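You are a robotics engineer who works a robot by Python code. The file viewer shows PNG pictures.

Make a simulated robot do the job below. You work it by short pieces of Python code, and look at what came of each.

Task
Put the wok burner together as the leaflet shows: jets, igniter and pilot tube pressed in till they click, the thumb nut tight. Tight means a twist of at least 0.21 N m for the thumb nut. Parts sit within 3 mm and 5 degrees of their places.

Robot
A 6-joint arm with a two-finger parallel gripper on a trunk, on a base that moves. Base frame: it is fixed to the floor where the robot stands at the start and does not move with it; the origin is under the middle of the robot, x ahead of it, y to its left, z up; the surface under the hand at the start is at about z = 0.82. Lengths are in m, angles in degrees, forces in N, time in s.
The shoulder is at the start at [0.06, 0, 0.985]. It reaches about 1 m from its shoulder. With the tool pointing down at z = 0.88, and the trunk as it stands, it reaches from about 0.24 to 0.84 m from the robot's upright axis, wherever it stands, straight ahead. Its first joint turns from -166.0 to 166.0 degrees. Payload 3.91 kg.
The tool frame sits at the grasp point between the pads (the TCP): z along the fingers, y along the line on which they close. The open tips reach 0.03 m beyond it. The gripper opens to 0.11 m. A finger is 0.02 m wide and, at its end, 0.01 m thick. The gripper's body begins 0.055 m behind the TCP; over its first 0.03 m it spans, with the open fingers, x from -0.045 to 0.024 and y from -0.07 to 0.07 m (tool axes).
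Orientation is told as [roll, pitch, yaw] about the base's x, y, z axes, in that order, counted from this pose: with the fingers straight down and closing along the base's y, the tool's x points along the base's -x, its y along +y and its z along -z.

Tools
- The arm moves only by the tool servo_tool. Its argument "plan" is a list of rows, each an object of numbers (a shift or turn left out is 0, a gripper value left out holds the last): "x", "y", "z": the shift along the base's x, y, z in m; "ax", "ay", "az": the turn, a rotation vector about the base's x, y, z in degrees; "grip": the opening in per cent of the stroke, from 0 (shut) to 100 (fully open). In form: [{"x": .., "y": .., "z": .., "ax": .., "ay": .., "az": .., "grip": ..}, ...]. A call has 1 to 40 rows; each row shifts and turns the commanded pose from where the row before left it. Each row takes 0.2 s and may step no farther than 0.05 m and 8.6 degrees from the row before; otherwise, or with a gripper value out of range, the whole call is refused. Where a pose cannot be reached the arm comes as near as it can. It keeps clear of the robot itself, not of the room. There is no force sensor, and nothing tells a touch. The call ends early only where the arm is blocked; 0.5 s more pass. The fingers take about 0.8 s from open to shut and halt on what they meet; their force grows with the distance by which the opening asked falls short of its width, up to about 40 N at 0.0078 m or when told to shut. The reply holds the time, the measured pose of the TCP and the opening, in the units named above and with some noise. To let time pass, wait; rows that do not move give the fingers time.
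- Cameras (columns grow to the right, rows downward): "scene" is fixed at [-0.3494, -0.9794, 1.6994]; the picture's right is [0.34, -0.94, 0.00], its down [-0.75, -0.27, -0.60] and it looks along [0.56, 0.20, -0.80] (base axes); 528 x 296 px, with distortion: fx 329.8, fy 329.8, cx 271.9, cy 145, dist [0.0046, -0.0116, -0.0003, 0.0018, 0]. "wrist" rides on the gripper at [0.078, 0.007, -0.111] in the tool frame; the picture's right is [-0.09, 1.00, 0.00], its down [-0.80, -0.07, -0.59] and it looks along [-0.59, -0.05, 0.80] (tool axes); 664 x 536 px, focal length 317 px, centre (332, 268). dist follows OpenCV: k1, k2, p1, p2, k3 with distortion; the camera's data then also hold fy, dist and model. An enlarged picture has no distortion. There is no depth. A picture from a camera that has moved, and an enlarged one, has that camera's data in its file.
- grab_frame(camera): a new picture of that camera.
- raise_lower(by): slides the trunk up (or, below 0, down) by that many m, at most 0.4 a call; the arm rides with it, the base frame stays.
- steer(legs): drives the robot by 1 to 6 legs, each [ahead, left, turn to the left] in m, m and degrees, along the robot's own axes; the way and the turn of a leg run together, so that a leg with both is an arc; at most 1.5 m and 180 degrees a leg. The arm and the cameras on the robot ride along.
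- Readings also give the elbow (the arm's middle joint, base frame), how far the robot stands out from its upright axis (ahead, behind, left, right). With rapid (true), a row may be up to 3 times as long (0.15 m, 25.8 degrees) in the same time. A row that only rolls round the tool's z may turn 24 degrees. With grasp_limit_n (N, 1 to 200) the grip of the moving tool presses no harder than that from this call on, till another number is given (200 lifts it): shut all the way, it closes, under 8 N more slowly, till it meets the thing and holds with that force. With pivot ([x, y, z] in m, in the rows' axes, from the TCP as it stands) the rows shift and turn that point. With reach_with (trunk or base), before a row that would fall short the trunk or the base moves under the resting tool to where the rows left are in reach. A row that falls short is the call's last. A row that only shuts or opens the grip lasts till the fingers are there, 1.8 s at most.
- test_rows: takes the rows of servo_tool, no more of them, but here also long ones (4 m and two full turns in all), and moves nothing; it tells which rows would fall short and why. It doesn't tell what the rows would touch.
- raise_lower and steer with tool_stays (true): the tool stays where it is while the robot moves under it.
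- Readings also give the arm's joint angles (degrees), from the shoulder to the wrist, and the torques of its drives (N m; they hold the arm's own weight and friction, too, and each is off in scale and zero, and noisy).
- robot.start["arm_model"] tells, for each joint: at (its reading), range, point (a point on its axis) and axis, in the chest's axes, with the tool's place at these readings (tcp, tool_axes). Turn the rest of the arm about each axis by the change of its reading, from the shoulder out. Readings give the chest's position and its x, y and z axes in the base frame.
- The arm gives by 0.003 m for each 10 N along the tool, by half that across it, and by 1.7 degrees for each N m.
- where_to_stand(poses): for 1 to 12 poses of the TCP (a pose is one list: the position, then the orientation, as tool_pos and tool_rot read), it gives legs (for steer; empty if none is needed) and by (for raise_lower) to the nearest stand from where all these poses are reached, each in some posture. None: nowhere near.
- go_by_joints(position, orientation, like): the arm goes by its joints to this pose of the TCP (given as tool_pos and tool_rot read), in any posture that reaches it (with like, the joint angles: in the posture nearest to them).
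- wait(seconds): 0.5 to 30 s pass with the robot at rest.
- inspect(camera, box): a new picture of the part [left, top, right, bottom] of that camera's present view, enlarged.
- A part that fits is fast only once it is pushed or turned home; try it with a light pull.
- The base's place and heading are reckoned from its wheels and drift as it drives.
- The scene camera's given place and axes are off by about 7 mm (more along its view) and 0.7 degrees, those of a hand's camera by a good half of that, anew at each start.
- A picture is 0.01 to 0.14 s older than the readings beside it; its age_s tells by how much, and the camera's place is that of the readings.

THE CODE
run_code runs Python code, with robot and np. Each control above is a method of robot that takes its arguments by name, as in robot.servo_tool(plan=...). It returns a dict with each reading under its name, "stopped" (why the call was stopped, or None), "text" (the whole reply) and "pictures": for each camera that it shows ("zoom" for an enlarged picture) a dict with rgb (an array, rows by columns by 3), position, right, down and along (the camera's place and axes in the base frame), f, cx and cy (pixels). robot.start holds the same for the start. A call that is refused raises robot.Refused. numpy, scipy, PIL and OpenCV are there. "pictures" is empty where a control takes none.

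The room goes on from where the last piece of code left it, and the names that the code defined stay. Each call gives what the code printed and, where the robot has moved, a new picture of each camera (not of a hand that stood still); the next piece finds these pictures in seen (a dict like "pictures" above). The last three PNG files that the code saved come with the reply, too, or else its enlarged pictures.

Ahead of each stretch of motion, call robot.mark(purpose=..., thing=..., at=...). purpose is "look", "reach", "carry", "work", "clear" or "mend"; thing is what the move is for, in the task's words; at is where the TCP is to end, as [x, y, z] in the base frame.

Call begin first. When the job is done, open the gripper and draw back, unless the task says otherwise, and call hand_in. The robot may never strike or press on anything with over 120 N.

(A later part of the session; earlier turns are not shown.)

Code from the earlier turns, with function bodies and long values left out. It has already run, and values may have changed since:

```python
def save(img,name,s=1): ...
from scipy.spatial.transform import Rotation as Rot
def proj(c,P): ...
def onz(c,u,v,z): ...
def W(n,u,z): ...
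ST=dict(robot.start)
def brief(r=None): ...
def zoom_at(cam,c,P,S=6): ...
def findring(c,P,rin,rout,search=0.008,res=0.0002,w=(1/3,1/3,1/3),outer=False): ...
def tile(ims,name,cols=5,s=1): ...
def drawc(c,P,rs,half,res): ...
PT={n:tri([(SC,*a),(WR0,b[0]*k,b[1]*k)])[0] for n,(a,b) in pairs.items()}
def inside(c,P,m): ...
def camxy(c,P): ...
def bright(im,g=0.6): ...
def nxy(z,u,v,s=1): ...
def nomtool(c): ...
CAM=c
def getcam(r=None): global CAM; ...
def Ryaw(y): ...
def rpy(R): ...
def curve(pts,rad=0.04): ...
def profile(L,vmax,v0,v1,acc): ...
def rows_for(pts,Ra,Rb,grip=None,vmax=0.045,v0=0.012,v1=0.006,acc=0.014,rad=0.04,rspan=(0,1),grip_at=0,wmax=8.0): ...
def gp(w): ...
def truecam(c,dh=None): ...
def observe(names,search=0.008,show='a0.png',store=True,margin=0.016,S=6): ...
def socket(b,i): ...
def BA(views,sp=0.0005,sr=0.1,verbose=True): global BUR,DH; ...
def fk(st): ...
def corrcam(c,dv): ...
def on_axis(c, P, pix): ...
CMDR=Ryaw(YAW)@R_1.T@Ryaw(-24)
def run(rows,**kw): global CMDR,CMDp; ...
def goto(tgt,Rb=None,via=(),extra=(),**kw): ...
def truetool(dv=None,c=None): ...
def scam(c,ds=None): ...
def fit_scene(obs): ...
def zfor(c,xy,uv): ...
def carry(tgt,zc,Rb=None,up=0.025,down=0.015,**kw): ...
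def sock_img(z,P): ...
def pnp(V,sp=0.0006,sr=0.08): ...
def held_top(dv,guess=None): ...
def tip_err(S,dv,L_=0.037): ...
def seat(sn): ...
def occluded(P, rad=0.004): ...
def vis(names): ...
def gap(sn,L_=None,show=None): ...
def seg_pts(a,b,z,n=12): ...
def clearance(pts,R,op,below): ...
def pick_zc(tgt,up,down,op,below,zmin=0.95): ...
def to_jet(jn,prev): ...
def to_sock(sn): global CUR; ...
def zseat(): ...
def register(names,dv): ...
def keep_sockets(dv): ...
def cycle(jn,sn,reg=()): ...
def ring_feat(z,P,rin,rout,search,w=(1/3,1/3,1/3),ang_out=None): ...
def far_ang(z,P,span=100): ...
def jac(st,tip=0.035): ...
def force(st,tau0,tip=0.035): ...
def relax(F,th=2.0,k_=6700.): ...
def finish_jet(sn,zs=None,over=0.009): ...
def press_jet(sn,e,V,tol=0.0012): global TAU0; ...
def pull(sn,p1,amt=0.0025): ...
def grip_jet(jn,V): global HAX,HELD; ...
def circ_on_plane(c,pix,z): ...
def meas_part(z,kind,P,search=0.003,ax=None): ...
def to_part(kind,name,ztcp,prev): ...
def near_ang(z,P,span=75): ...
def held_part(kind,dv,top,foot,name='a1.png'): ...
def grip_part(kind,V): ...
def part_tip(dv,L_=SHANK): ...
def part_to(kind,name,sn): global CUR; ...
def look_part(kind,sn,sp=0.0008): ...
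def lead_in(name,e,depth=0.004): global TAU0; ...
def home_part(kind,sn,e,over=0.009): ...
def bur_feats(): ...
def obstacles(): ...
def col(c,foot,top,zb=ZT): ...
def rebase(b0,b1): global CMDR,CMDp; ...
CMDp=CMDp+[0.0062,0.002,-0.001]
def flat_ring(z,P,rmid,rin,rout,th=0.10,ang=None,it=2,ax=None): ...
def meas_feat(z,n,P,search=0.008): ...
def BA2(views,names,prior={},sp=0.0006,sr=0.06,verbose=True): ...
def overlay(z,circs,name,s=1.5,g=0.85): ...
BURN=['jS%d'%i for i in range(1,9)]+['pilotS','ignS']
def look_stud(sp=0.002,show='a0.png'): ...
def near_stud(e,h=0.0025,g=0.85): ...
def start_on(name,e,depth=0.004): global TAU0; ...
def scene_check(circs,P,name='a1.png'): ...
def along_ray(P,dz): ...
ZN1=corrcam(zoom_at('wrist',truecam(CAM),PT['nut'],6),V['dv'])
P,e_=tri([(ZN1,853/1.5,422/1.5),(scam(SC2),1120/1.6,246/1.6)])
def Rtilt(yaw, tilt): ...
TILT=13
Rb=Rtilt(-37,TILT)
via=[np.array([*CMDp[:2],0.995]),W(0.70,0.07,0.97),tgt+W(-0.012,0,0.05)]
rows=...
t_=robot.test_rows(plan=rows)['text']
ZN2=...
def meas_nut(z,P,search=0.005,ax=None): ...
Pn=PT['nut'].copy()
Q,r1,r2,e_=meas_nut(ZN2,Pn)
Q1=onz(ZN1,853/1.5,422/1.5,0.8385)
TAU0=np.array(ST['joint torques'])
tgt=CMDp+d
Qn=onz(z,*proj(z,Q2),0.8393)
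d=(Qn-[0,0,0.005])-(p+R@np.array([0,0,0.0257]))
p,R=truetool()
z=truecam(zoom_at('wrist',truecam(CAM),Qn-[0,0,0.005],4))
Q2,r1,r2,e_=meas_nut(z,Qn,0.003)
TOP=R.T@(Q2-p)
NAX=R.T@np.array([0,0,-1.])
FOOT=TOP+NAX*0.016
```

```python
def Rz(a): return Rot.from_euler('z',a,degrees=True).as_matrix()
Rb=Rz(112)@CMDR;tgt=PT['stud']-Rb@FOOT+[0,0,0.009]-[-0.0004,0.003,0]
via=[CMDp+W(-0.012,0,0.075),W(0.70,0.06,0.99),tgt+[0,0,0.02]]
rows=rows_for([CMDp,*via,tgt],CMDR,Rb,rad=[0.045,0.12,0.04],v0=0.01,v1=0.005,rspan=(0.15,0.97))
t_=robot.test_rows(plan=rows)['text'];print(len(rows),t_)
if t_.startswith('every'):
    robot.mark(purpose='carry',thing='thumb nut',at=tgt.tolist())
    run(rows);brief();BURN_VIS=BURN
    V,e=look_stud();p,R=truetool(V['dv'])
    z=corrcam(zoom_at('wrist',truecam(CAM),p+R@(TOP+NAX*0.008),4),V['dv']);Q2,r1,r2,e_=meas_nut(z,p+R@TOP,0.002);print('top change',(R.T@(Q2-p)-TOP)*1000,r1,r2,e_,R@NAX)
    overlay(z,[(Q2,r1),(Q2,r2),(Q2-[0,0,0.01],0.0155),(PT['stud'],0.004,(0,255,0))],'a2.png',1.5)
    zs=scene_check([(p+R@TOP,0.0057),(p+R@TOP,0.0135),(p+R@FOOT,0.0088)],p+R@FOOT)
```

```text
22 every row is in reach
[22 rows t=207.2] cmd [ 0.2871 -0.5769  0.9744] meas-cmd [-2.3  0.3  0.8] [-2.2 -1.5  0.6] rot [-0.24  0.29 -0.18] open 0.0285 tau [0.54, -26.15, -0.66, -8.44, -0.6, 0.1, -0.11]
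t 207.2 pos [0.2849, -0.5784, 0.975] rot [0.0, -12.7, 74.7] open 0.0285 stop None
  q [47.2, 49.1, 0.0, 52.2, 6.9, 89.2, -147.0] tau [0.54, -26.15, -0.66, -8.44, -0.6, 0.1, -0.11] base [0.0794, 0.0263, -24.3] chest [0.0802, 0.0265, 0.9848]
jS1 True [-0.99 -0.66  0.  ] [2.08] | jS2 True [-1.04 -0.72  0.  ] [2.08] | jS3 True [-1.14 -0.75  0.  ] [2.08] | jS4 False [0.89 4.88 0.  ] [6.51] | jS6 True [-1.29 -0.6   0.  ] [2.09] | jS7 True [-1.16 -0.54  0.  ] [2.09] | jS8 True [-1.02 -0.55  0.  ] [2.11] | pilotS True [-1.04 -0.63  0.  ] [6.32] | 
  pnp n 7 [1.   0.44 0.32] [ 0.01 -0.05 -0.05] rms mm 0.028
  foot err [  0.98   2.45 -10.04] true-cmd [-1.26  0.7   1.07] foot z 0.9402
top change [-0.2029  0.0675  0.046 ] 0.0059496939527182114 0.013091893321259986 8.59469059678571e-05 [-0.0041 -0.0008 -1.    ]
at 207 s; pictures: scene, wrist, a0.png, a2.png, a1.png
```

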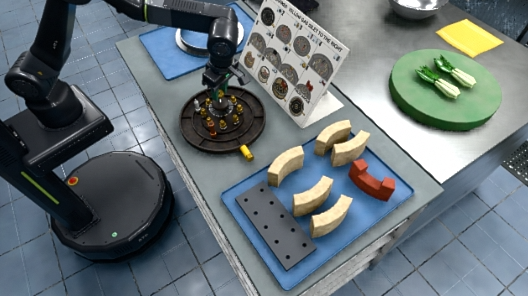

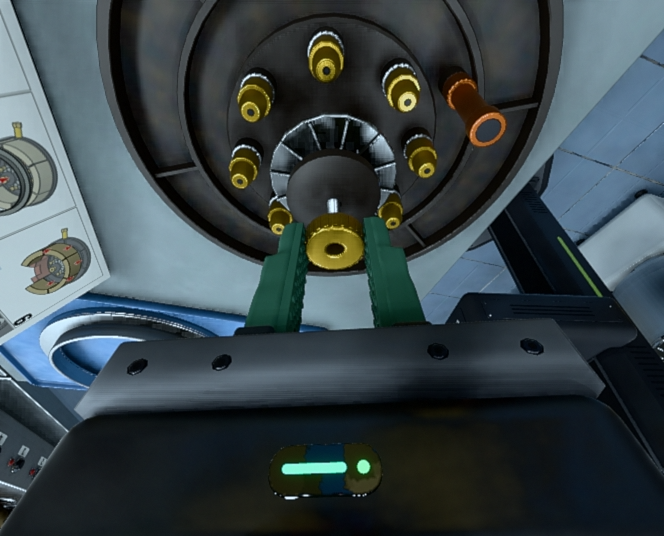

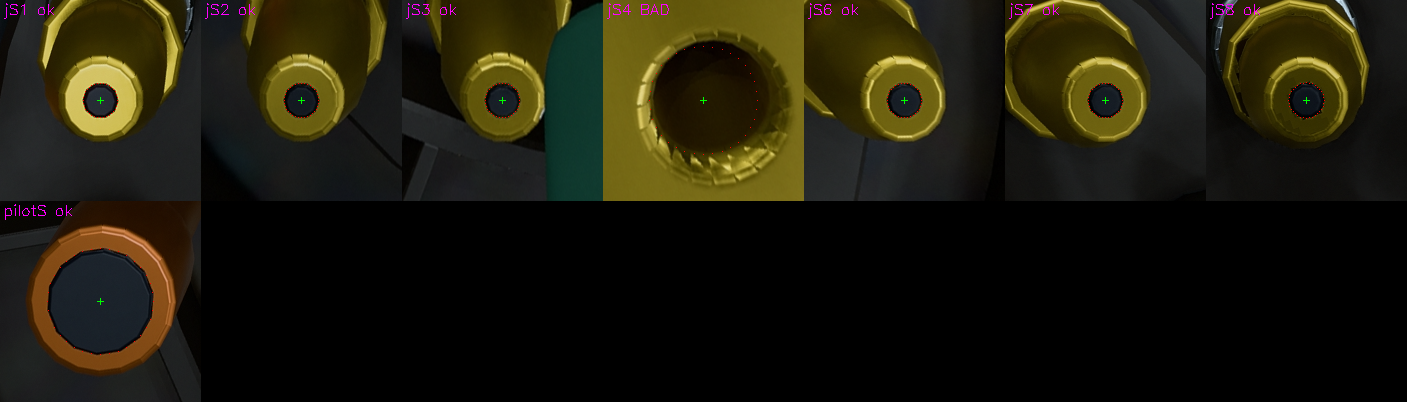

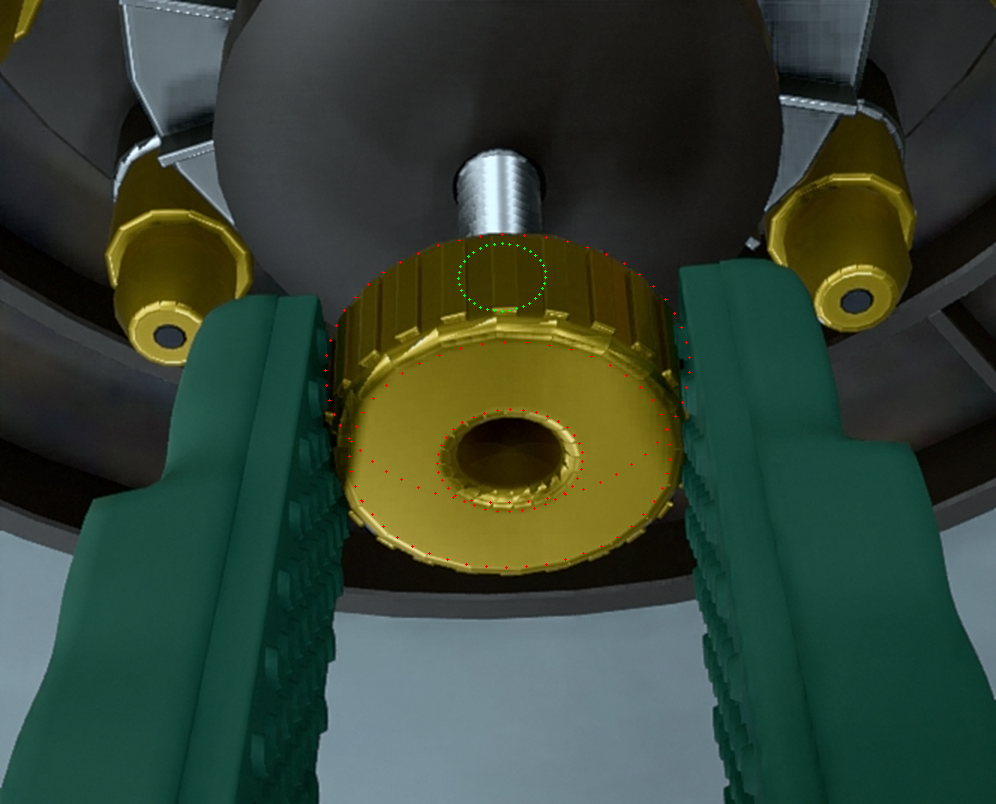

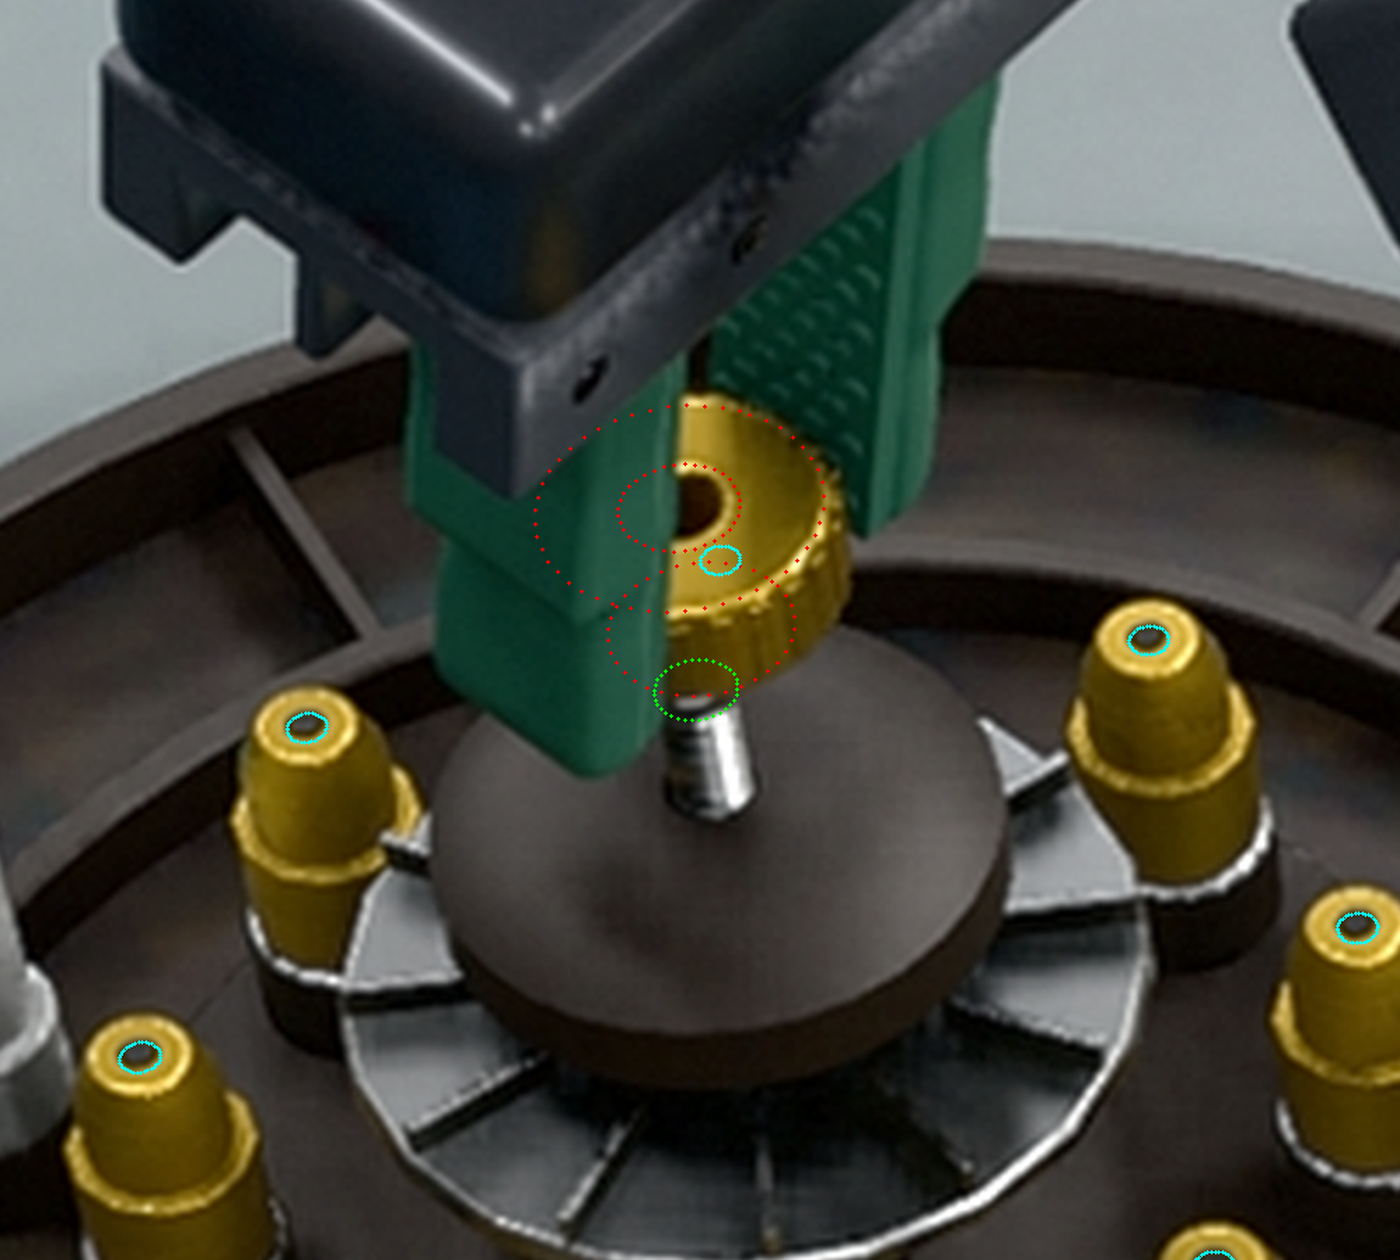

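```python
dlt=along_ray(TOP,-0.0004)-TOP;TOP=TOP+dlt;FOOT=FOOT+dlt;e=PT['stud']-(p+R@FOOT);print(e*1000)
BURN_VIS=[n for n in BURN if n!='jS4']
robot.mark(purpose='carry',thing='thumb nut',at=(CMDp+e).tolist())
D=e[2]+0.0025;run([dict(x=float(e[0]*0.9),y=float(e[1]*0.9),z=float(D*0.6)),dict(z=float(D*0.4))]);V,e=look_stud()
if np.hypot(e[0],e[1])<0.0016:
    F=start_on('thumb nut',e,0.004);V,e=look_stud();p,R=truetool(V['dv'])
    z=corrcam(zoom_at('wrist',truecam(CAM),p+R@(TOP+NAX*0.008),4),V['dv']);Q2,r1,r2,e_=meas_nut(z,p+R@TOP,0.002);print('top change',(R.T@(Q2-p)-TOP)*1000,r1,r2,e_)
    overlay(z,[(Q2,r1),(Q2,r2),(Q2-[0,0,0.01],0.0155)],'a2.png',1.5)
```

```text
[  1.0872   2.7721 -10.3748]
[2 rows t=208.0] cmd [ 0.2881 -0.5744  0.9665] meas-cmd [-1.3 -0.5 -0.5] [-0.8 -1.  -0.3] rot [-0.19  0.28 -0.25] open 0.0285 tau [0.32, -26.33, -0.9, -8.0, -0.63, 0.16, -0.11]
jS1 True [-0.5  -1.39  0.  ] [2.08] | jS2 True [-0.52 -1.42  0.  ] [2.09] | jS3 True [-0.58 -1.43  0.  ] [2.09] | jS6 True [-0.75 -1.42  0.  ] [2.09] | jS7 True [-0.67 -1.35  0.  ] [2.09] | jS8 True [-0.55 -1.33  0.  ] [2.11] | pilotS True [-0.57 -1.31  0.  ] [6.33] | 
  pnp n 7 [0.5  1.28 0.22] [-0.   -0.05 -0.01] rms mm 0.029
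  foot err [-0.35  0.16 -1.18] true-cmd [-0.81  0.79 -0.25] foot z 0.9314
[3 rows t=208.8] cmd [ 0.2878 -0.5743  0.9613] meas-cmd [-1.9 -0.1  3.9] [-0.9 -1.   4.6] rot [-0.58  0.21 -0.29] open 0.0285 tau [-1.1, -21.01, -0.68, -4.59, 0.04, 0.42, -0.11]
  F [-0.7 -3.6  8.2]
jS1 True [-0.74 -1.47  0.  ] [2.08] | jS2 True [-0.73 -1.62  0.  ] [2.08] | jS6 True [-1.05 -1.46  0.  ] [2.09] | jS7 True [-0.94 -1.36  0.  ] [2.09] | jS8 True [-0.82 -1.34  0.  ] [2.12] | pilotS True [-0.74 -1.45  0.  ] [6.31] | 
  pnp n 6 [0.79 1.2  0.41] [ 0.04 -0.02 -0.01] rms mm 0.03
  foot err [ 0.26 -0.1  -0.52] true-cmd [-1.13  1.11  4.3 ] foot z 0.9307
top change [-0.2035  0.0482  0.0449] 0.00592195458993025 0.013012812868392704 9.917859078821274e-05
at 209 s; pictures: scene, wrist, a0.png, a2.png
```

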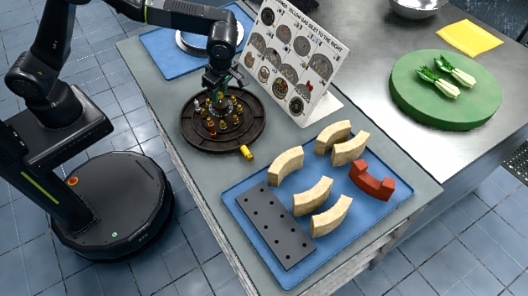

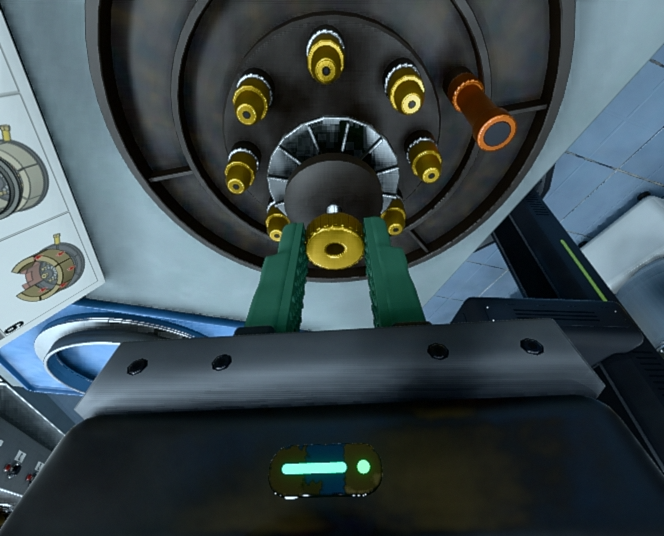

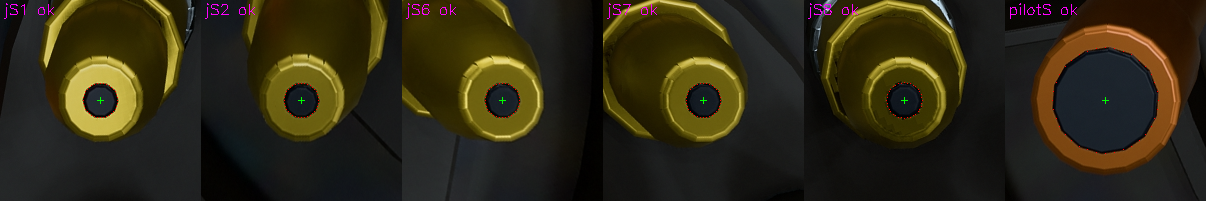

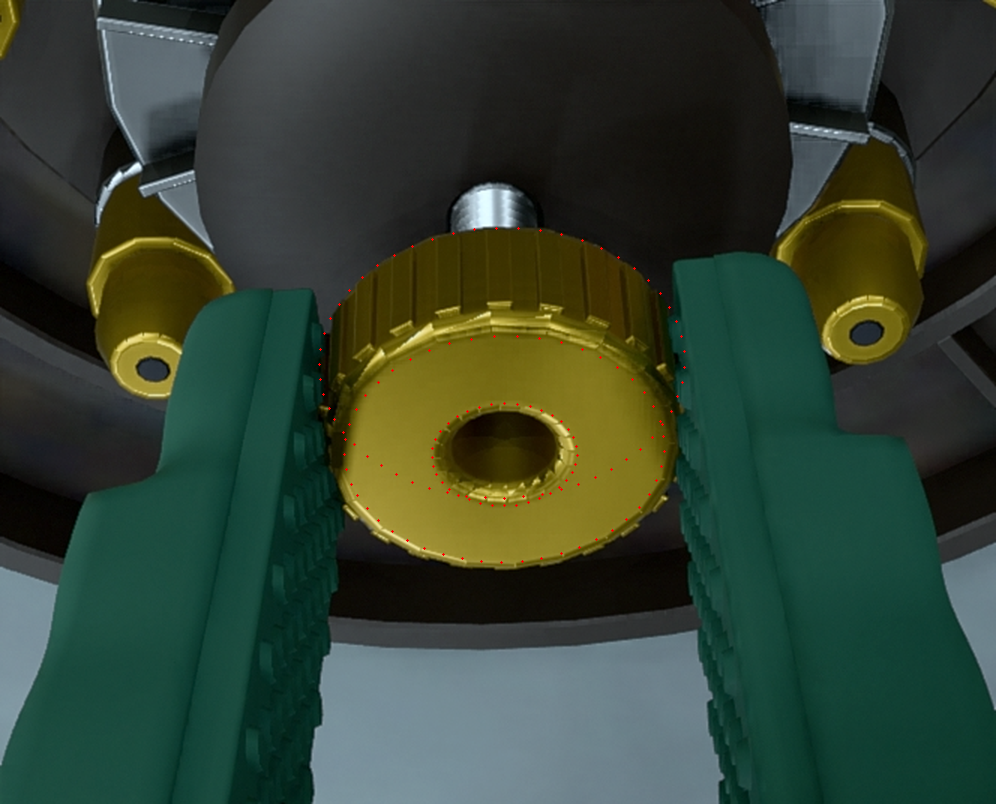

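```python
V0=np.array([-0.00041,0.00125,0])
def turn(deg,dz=0.,dxy=(0,0),step=8.4,first=None):
    global CMDp
    n=int(np.ceil(abs(deg)/step))+1;w=np.ones(n);w[0]=w[-1]=0.5;w/=w.sum()
    piv=CMDR@FOOT+Rz(rpy(CMDR)[2]+37)@V0
    rows=[dict(az=float(deg*a),z=float(dz*a)) for a in w]
    rows[0].update(x=float(dxy[0]),y=float(dxy[1]))
    if first: rows[0]['z']+=first
    CMDp=CMDp+piv-Rz(deg)@piv
    return run(rows,pivot=piv.tolist())
def look_nut():
    V=observe(vis(BURN),search=0.005,show='a0.png');pnp(V,sp=0.002,sr=0.12);p,R=truetool(V['dv'])
    z=corrcam(zoom_at('wrist',truecam(CAM),p+R@(TOP+NAX*0.008),4),V['dv']);Q2,r1,r2,e_=meas_nut(z,p+R@TOP,0.002)
    overlay(z,[(Q2,r1),(Q2,r2),(Q2-[0,0,0.01],0.0155)],'a2.png',1.5)
    f=p+R@FOOT;print('  top change',((R.T@(Q2-p)-TOP)*1000).round(2),'foot xy err',((PT['stud']-f)[:2]*1000).round(2),'foot z',round(f[2],4),'true-cmd',((p-CMDp)*1000).round(2),'q7',ST['joint angles'][6],'tau7',ST['joint torques'][6]);return V,f
robot.mark(purpose='work',thing='thumb nut',at=CMDp.tolist())
turn(-100,dz=-0.0005,dxy=(-0.0001,-0.0004),first=0.001);V,f=look_nut()
```

```text
[13 rows t=211.9] cmd [ 0.2834 -0.5686  0.9618] meas-cmd [-1.4  0.6  1.1] [-0.2 -0.   1. ] rot [ 0.23  0.34 -0.06] open 0.0285 tau [-0.43, -22.51, -0.56, -7.95, -0.65, -0.21, -0.16]
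jS1 True [ 0.28 -2.64  0.  ] [2.08] | jS2 True [ 0.28 -2.75  0.  ] [2.09] | jS3 True [ 0.21 -2.84  0.  ] [2.09] | jS4 True [ 0.13 -2.85  0.  ] [2.08] | jS5 True [ 0.09 -2.8   0.  ] [2.07] | jS6 False [-7.73 -8.86  0.  ] [4.54] | jS8 True [ 0.23 -2.6   0.  ] [2.07] | pilotS True [ 0.31 -2.73  0.  ] [6.31] | ignS True [ 0.25 -2.83  0.  ] [3.98] | 
  pnp n 8 [-0.35  2.84  0.28] [-0.02 -0.    0.  ] rms mm 0.026
  top change [ 0.08  0.01 -0.02] foot xy err [ 1.4  -0.47] foot z 0.9283 true-cmd [-1.71  3.41  1.34] q7 -51.6 tau7 -0.16
at 212 s; pictures: scene, wrist, a0.png, a2.png
```

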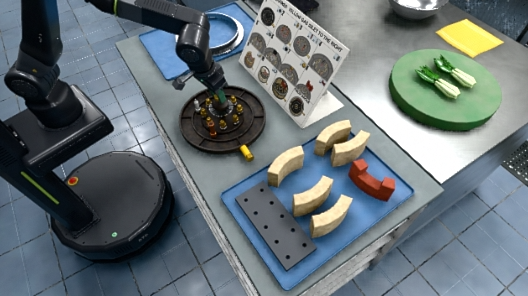

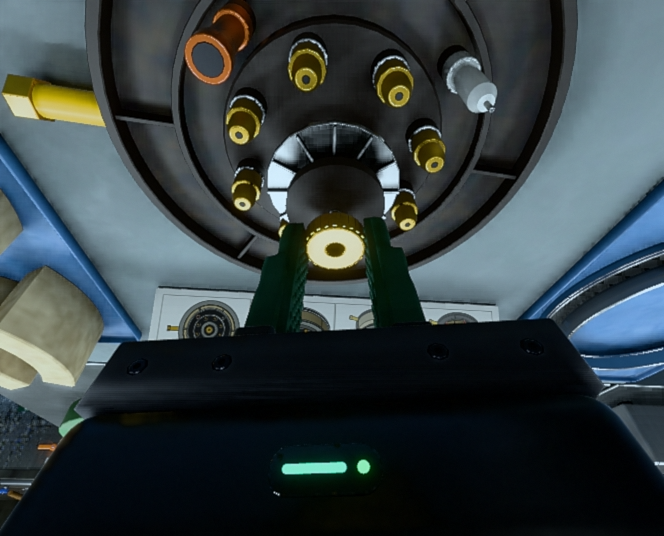

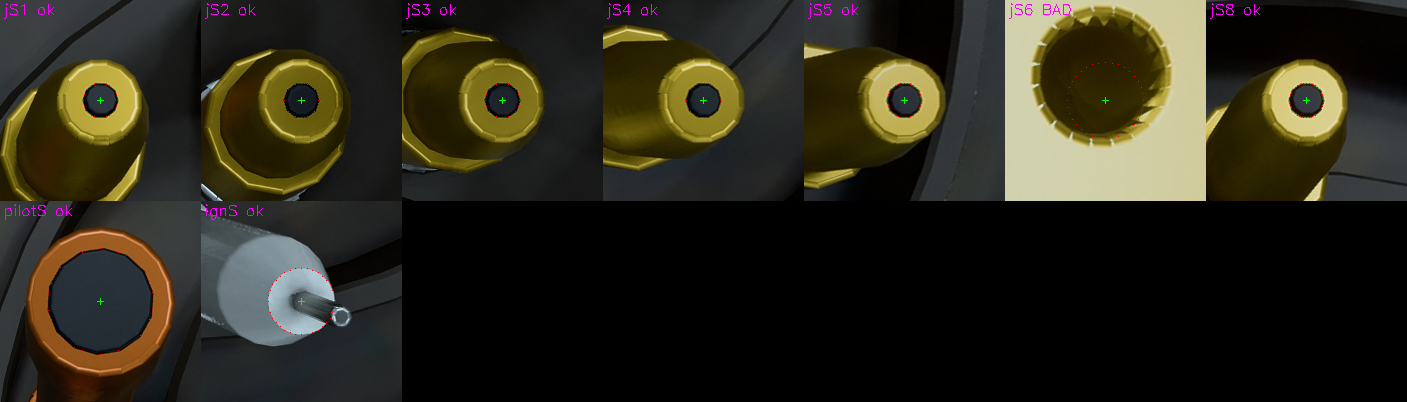

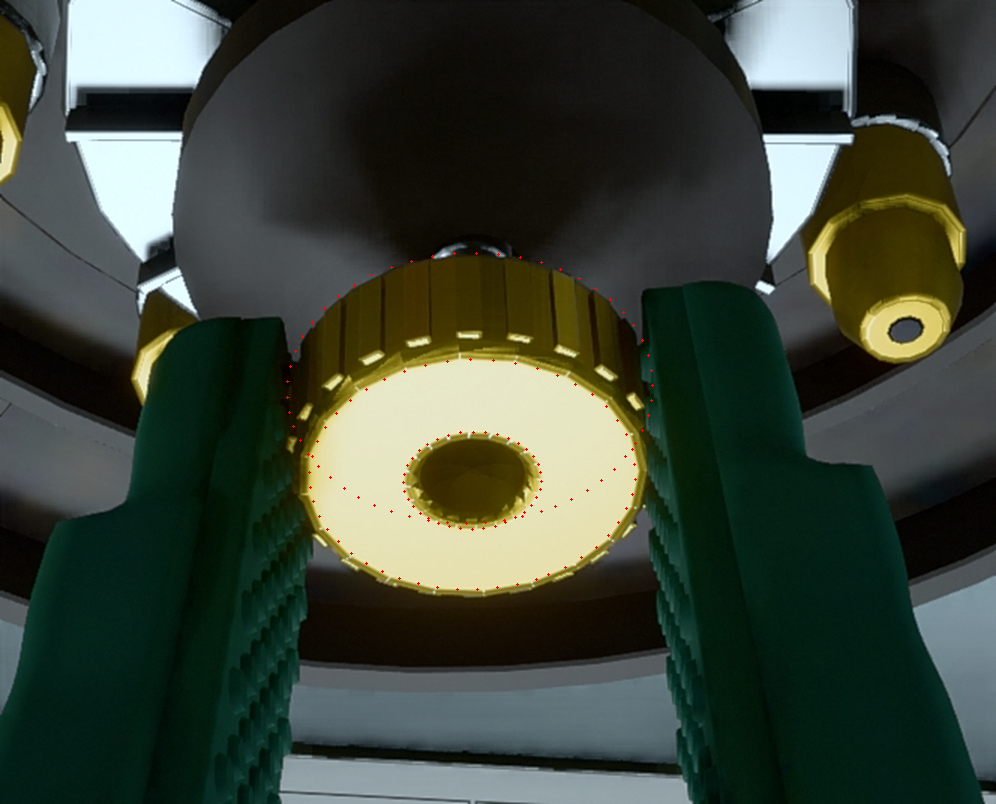

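```python
p,R=truetool(V['dv'])
zs=scene_check([(p+R@TOP,0.0057),(p+R@TOP,0.0135),(p+R@(TOP+NAX*0.01),0.015)],p+R@FOOT)
print(ST['joint angles'],ST['joint torques'])
```

```text
[48.0, 40.3, 0.0, 69.7, 10.4, 61.8, -51.6] [-0.43, -22.51, -0.56, -7.95, -0.65, -0.21, -0.16]
at 212 s; pictures: a1.png
```

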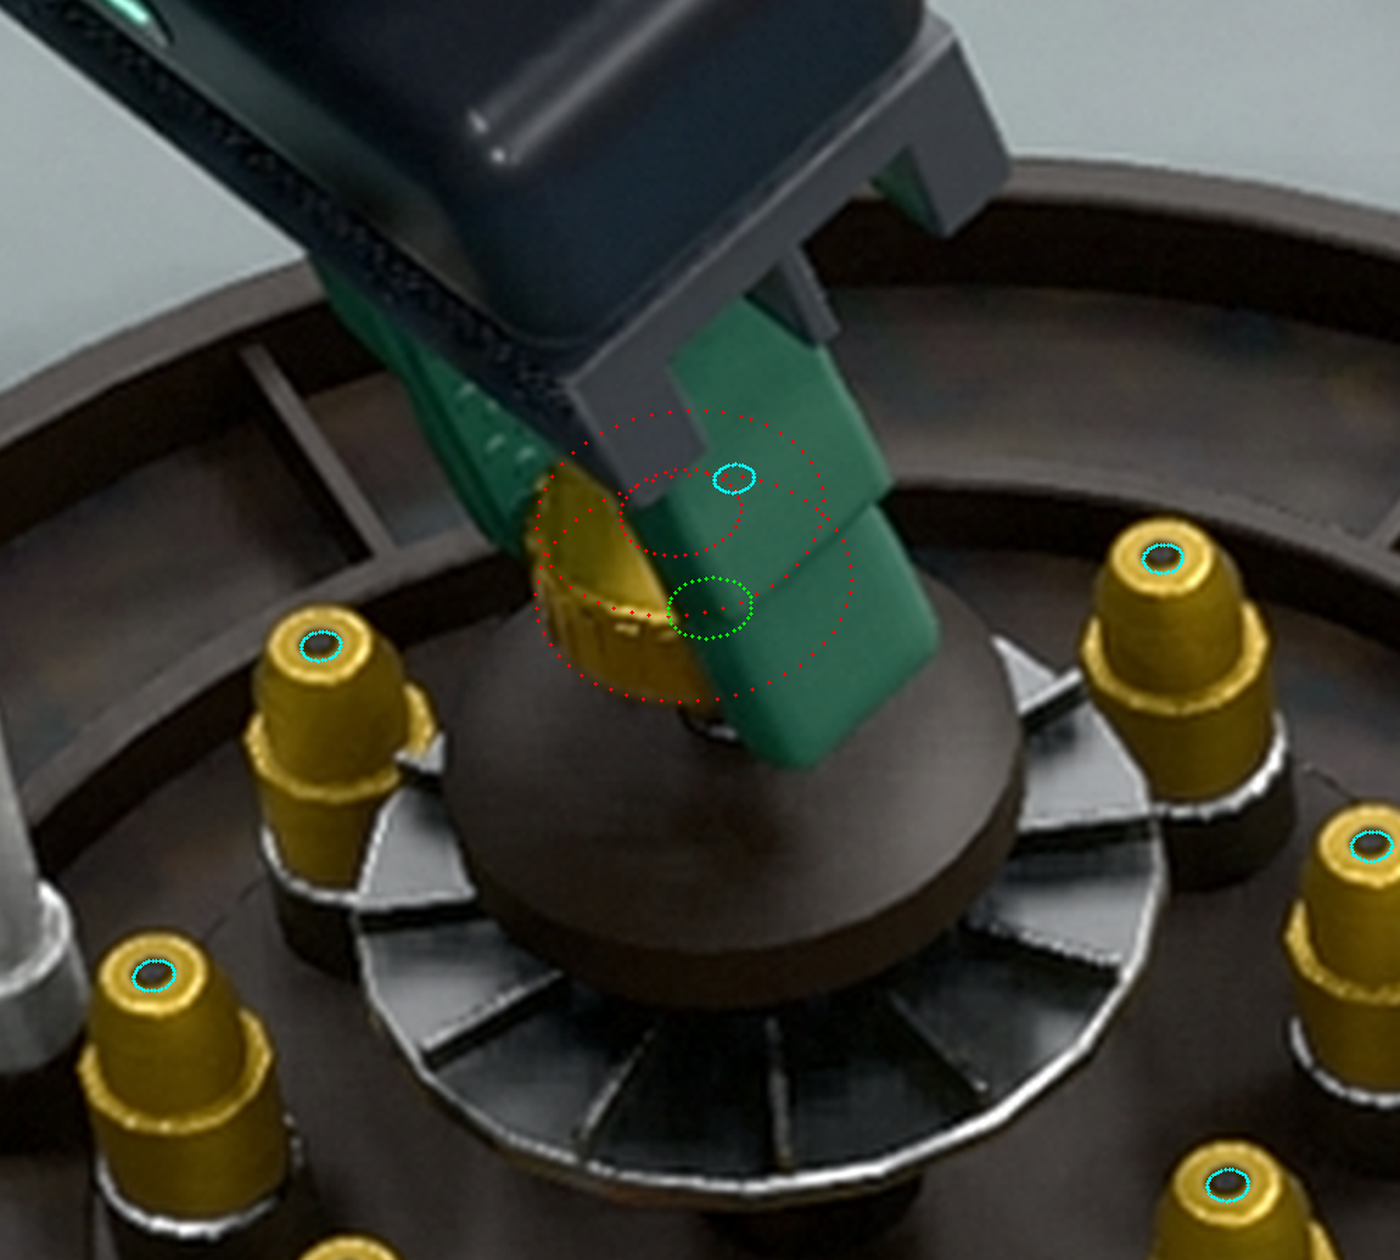

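```python
turn(-100,dz=-0.002,dxy=(0.0007,-0.0003),first=-0.001);V,f=look_nut()
```

```text
[13 rows t=214.8] cmd [ 0.2909 -0.5657  0.9588] meas-cmd [-0.8 -0.2  0.4] [-1.  -0.3  0.5] rot [ 0.29 -0.09  0.05] open 0.0285 tau [-0.14, -22.28, -1.02, -7.68, -1.02, -0.23, -0.15]
jS2 True [-0.98 -2.81  0.  ] [2.08] | jS3 True [-0.93 -3.02  0.  ] [2.08] | jS4 True [-1.09 -3.18  0.  ] [2.09] | jS5 True [-1.33 -3.2   0.  ] [2.09] | jS6 True [-1.51 -3.11  0.  ] [2.08] | jS7 True [-1.54 -2.94  0.  ] [2.08] | ignS True [-0.96 -3.16  0.  ] [3.96] | 
  pnp n 7 [1.49 3.16 0.49] [0.05 0.04 0.17] rms mm 0.023
  top change [-0.09 -0.03  0.02] foot xy err [-0.04 -0.42] foot z 0.9248 true-cmd [0.67 2.91 0.87] q7 66.5 tau7 -0.15
at 215 s; pictures: scene, wrist, a0.png, a2.png
```

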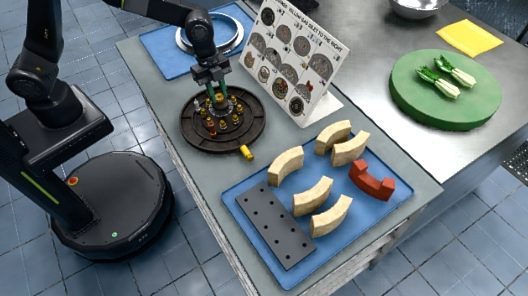

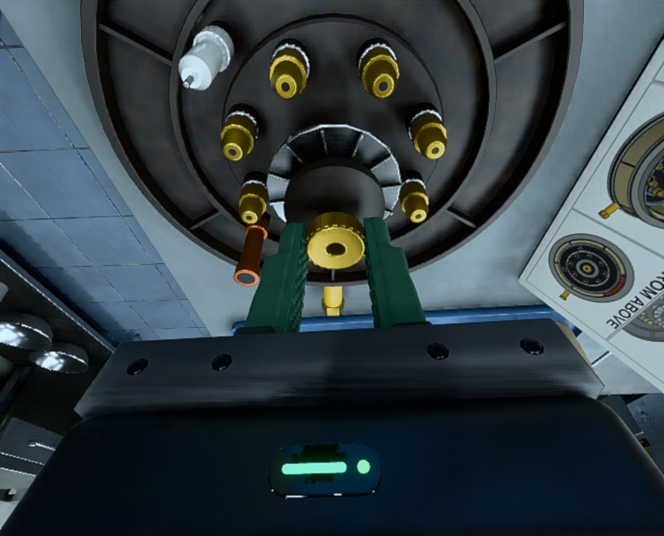

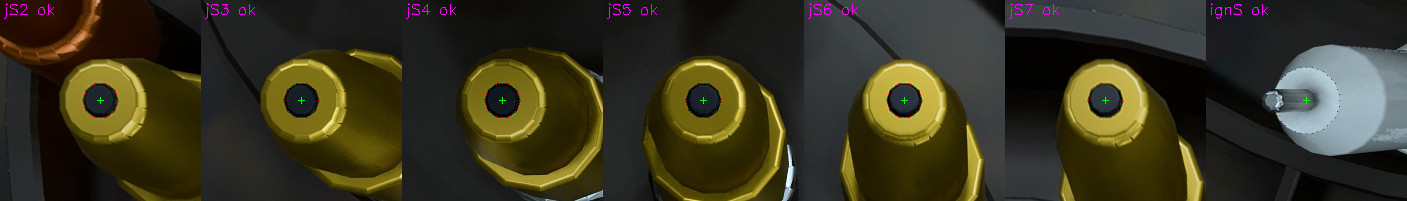

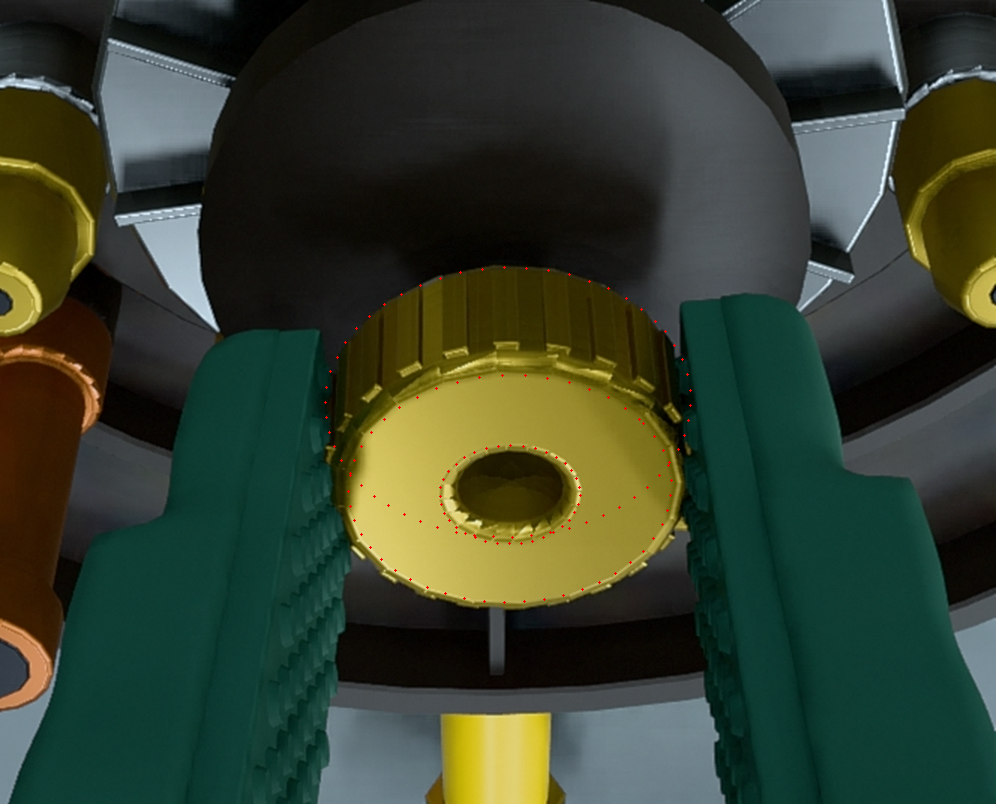

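```python
TAU0=np.array(ST['joint torques'])
run([dict(z=-0.0025),dict(z=-0.002)]);print(force(ST,TAU0,0.035));V,f=look_nut()
```

```text
[2 rows t=215.3] cmd [ 0.2909 -0.5657  0.9543] meas-cmd [0.6 0.6 3.1] [ 0.6 -0.4  4. ] rot [ 0.24 -0.25  0.15] open 0.0285 tau [1.55, -20.09, -0.4, -5.64, -0.96, 0.18, -0.06]
[ 2.6976 -0.0427  4.1978]
jS2 True [-0.58 -2.85  0.  ] [2.09] | jS3 True [-0.6  -2.77  0.  ] [2.09] | jS4 True [-0.59 -2.7   0.  ] [2.1] | jS5 True [-0.53 -2.71  0.  ] [2.1] | jS6 True [-0.46 -2.81  0.  ] [2.09] | jS7 True [-0.46 -2.95  0.  ] [2.09] | ignS True [-0.76 -2.65  0.  ] [3.99] | 
  pnp n 7 [ 0.52  2.64 -0.27] [ 0.02  0.05 -0.08] rms mm 0.027
  top change [ 0.05 -0.06 -0.01] foot xy err [-0.52 -0.68] foot z 0.9222 true-cmd [1.08 3.21 2.8 ] q7 66.4 tau7 -0.06
at 215 s; pictures: scene, wrist, a0.png, a2.png
```

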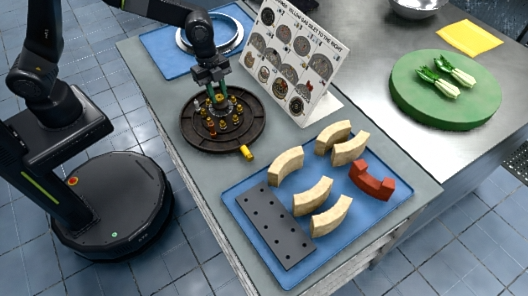

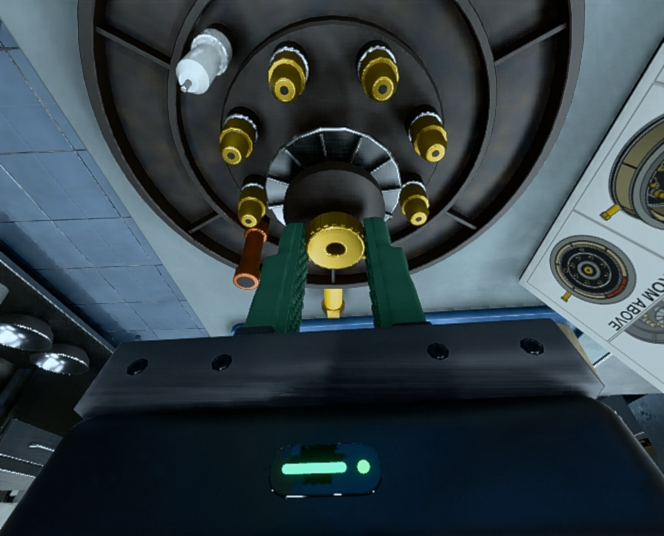

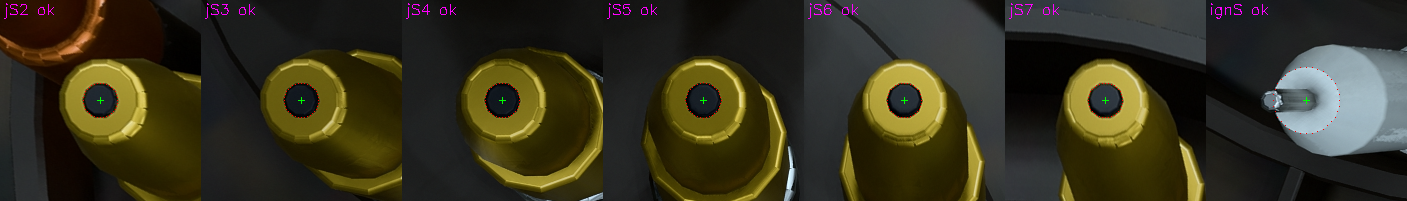

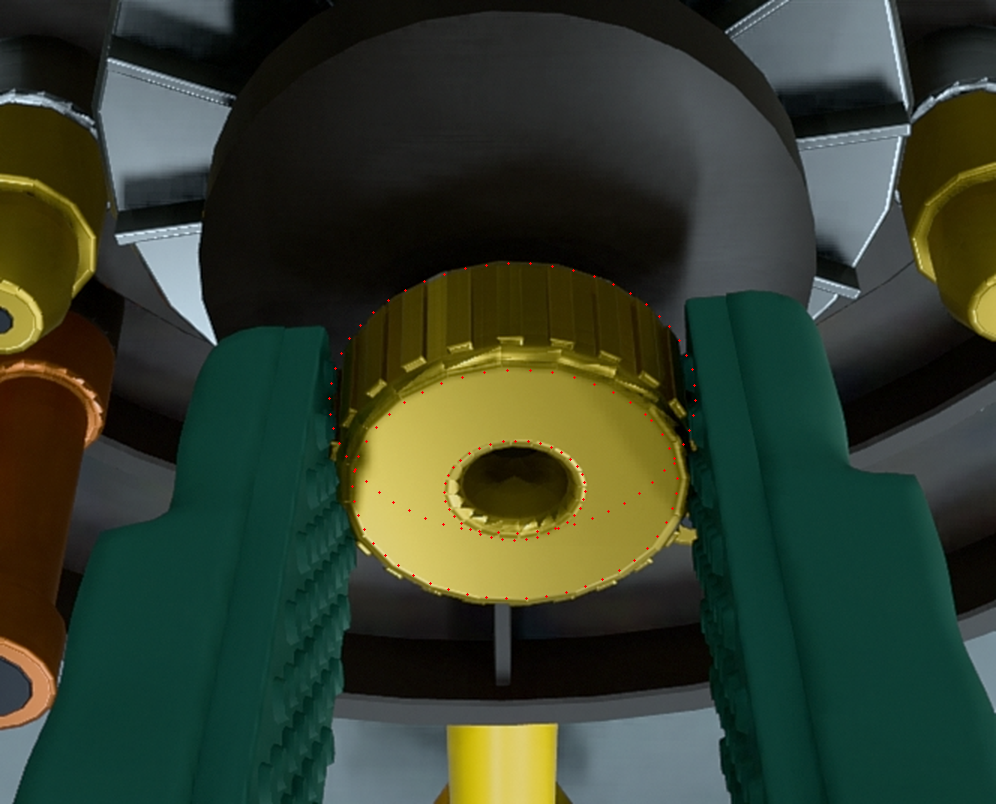

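```python
dlt=along_ray(TOP,0.0007)-TOP;TOP=TOP+dlt;FOOT=FOOT+dlt;p,R=truetool(V['dv']);print(p+R@FOOT,(PT['stud']-p-R@FOOT)*1000);z_prev=(p+R@FOOT)[2]
turn(-90,dz=-0.0005,dxy=(0.0003,0));V,f=look_nut();print((f[2]-z_prev)*1000);brief()
```

```text
[ 0.2884 -0.5677  0.9217] [-0.1551 -0.2139  8.5379]
[12 rows t=218.3] cmd [ 0.2936 -0.573   0.9538] meas-cmd [-2.   0.1  2.5] [-1.7  0.6  3.4] rot [-0.08 -0.09 -0.06] open 0.0285 tau [0.37, -21.56, -0.55, -5.99, -0.32, 0.18, -0.04]
jS1 True [-1.69 -1.19  0.  ] [2.09] | jS4 True [-1.57 -1.79  0.  ] [2.08] | jS5 True [-1.82 -1.82  0.  ] [2.08] | jS6 True [-2.   -1.66  0.  ] [2.1] | jS7 True [-2.05 -1.41  0.  ] [2.1] | jS8 True [-1.91 -1.24  0.  ] [2.09] | 
  pnp n 6 [2.03 1.24 0.55] [ 0.03 -0.03  0.2 ] rms mm 0.013
  top change [ 0.19 -0.01 -0.04] foot xy err [-0.14  0.15] foot z 0.9214 true-cmd [0.05 1.36 3.03] q7 150.2 tau7 -0.04
-0.2489808763583845
t 218.3 pos [0.2919, -0.5724, 0.9572] rot [0.0, -12.9, 144.9] open 0.0285 stop None
  q [41.7, 49.7, 0.0, 56.8, -6.6, 84.6, 150.2] tau [0.37, -21.56, -0.55, -5.99, -0.32, 0.18, -0.04] base [0.0794, 0.0263, -24.3] chest [0.0804, 0.025, 0.9847]
at 218 s; pictures: scene, wrist, a0.png, a2.png
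```

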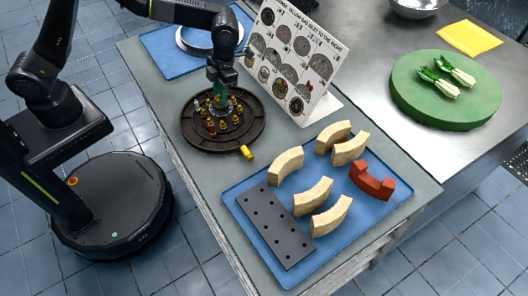

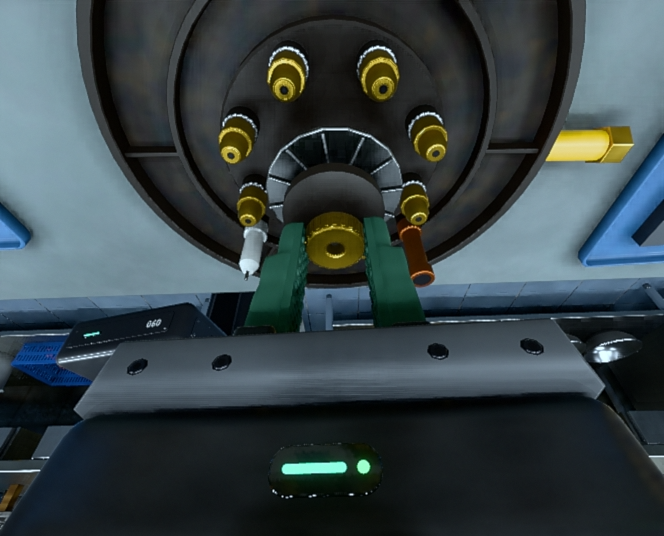

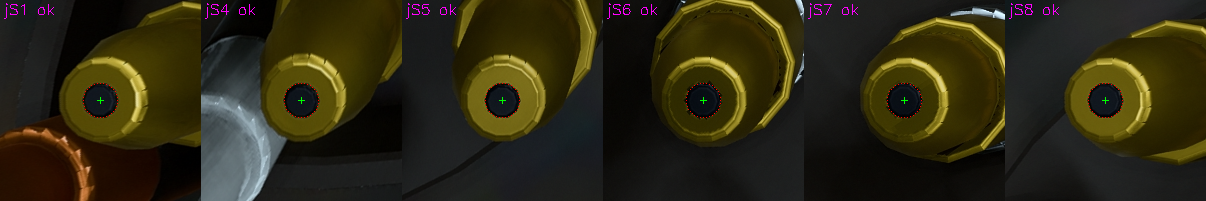

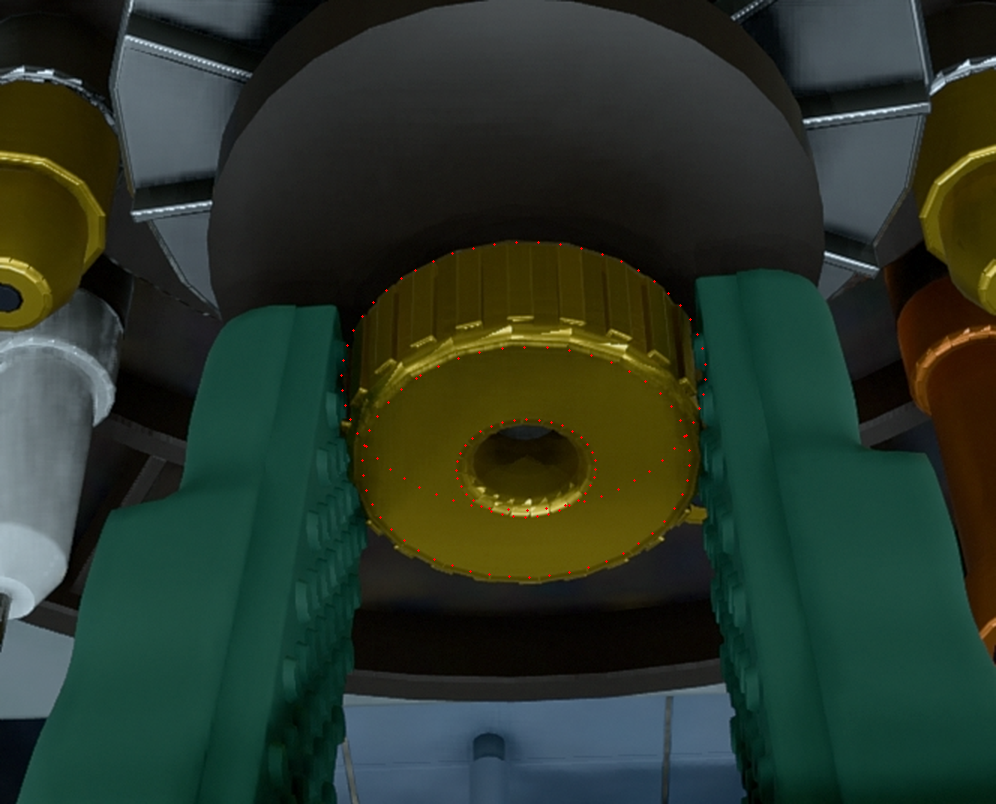

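```python
NUTZ=f[2]   # height of the nut's foot
COFF=np.array([-0.0003,0.0021,0.0003])
yaw0=rpy(CMDR)[2];print(yaw0,rpy(CMDR))
tgt=np.array([*PT['stud'][:2],NUTZ+0.011+0.025])-COFF
robot.mark(purpose='work',thing='thumb nut',at=tgt.tolist())
Rb=Ryaw(yaw0);rv=Rot.from_matrix(Rb@CMDR.T).as_rotvec(degrees=True);d=tgt-CMDp;print(d*1000,rv)
def roll_rows(deg,step=23.5):
    n=int(np.ceil(abs(deg)/step))+1;w=np.ones(n);w[0]=w[-1]=0.5;w/=w.sum();return [dict(az=float(deg*a)) for a in w]
rows=[dict(z=0.002,grip=gp(0.043))]+[dict(x=float(d[0]/2),y=float(d[1]/2),z=float((d[2]-0.002)/2),ax=float(rv[0]/2),ay=float(rv[1]/2),az=float(rv[2]/2))]*2+roll_rows(304)
print(robot.test_rows(plan=rows)['text'])
try: run(rows)
except robot.Refused as ex: print('refused',ex)
brief()
```

```text
145.0 [ -0. -13. 145.]
[-5.0642  3.0184  3.2861] [ -7.4565 -10.649    0.    ]
every row is in reach
[17 rows t=222.0] cmd [ 0.2886 -0.57    0.9571] meas-cmd [0.  1.5 1.2] [-0.8  0.1  2.7] rot [0.03 0.05 0.05] open 0.0435 tau [0.14, -23.14, -0.63, -7.93, -0.73, -0.03, -0.07]
t 222.0 pos [0.2878, -0.5699, 0.9598] rot [0.1, 0.1, 88.9] open 0.0435 stop None
  q [44.2, 44.0, 0.0, 64.8, -0.1, 71.1, -157.5] tau [0.14, -23.14, -0.63, -7.93, -0.73, -0.03, -0.07] base [0.0794, 0.0263, -24.3] chest [0.0797, 0.0263, 0.9848]
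at 222 s; pictures: scene, wrist
```

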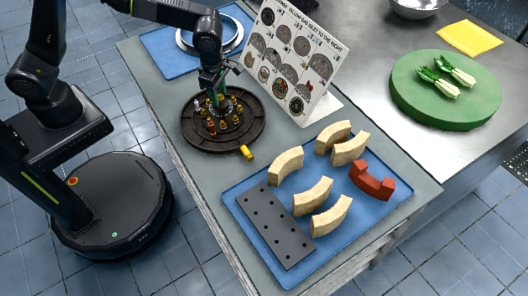

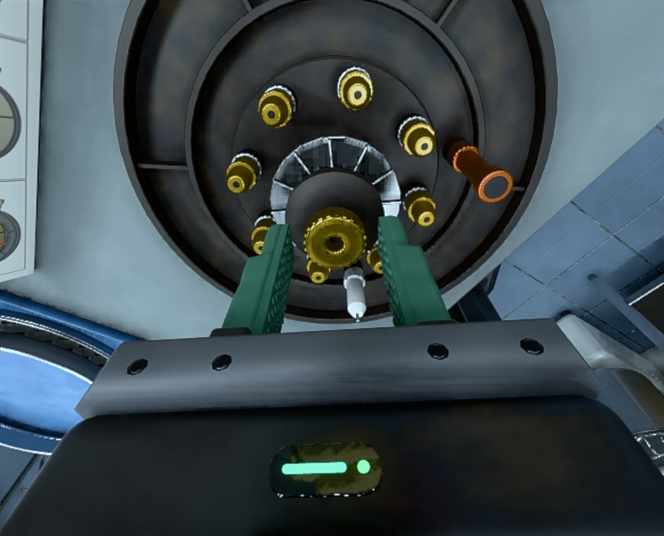

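```python
def nut_state(show='a2.png'):
    global NUTZ
    V=observe(vis(BURN),search=0.005,show=None);pnp(V,sp=0.002,sr=0.12);p,R=truetool(V['dv'])
    G=np.array([*PT['stud'][:2],NUTZ+0.016]);z=corrcam(zoom_at('wrist',truecam(CAM),G-[0,0,0.008],4),V['dv']);Q2,r1,r2,e_=meas_nut(z,G,0.003)
    zz,res=zfor(z,PT['stud'][:2],proj(z,Q2));NUTZ=zz-0.016;G[2]=zz
    overlay(z,[(G,r1),(G,r2),(G-[0,0,0.01],0.0155),(np.array([*G[:2],0.9118]),0.0277,(0,255,0))],show,1.5)
    print('  nut foot z',round(NUTZ,5),res.round(1),'nut axis in tool',(R.T@(G-[0,0,0.005]-p)*1000).round(2),'true-cmd',((p-CMDp)*1000).round(2),'q7',ST['joint angles'][6],'tau7',ST['joint torques'][6]);return V,p,R
V,p,R=nut_state()
```

```text
jS1 True [ 0.54 -1.    0.  ] [2.08] | jS2 True [ 0.44 -1.15  0.  ] [2.07] | jS4 True [ 0.1  -1.04  0.  ] [2.08] | jS6 True [ 0.17 -0.74  0.  ] [2.09] | jS7 True [ 0.32 -0.71  0.  ] [2.09] | jS8 True [ 0.48 -0.8   0.  ] [2.08] | pilotS True [ 0.5  -1.12  0.  ] [6.3] | ignS True [ 0.1  -0.94  0.  ] [4.02] | 
  pnp n 8 [-0.3   0.78  0.45] [-0.06  0.01 -0.13] rms mm 0.042
  nut foot z 0.92075 [-1.9  0. ] nut axis in tool [ 0.17 -0.01 27.04] true-cmd [-0.27  2.29  1.67] q7 -157.5 tau7 -0.07
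at 222 s; pictures: a2.png
```

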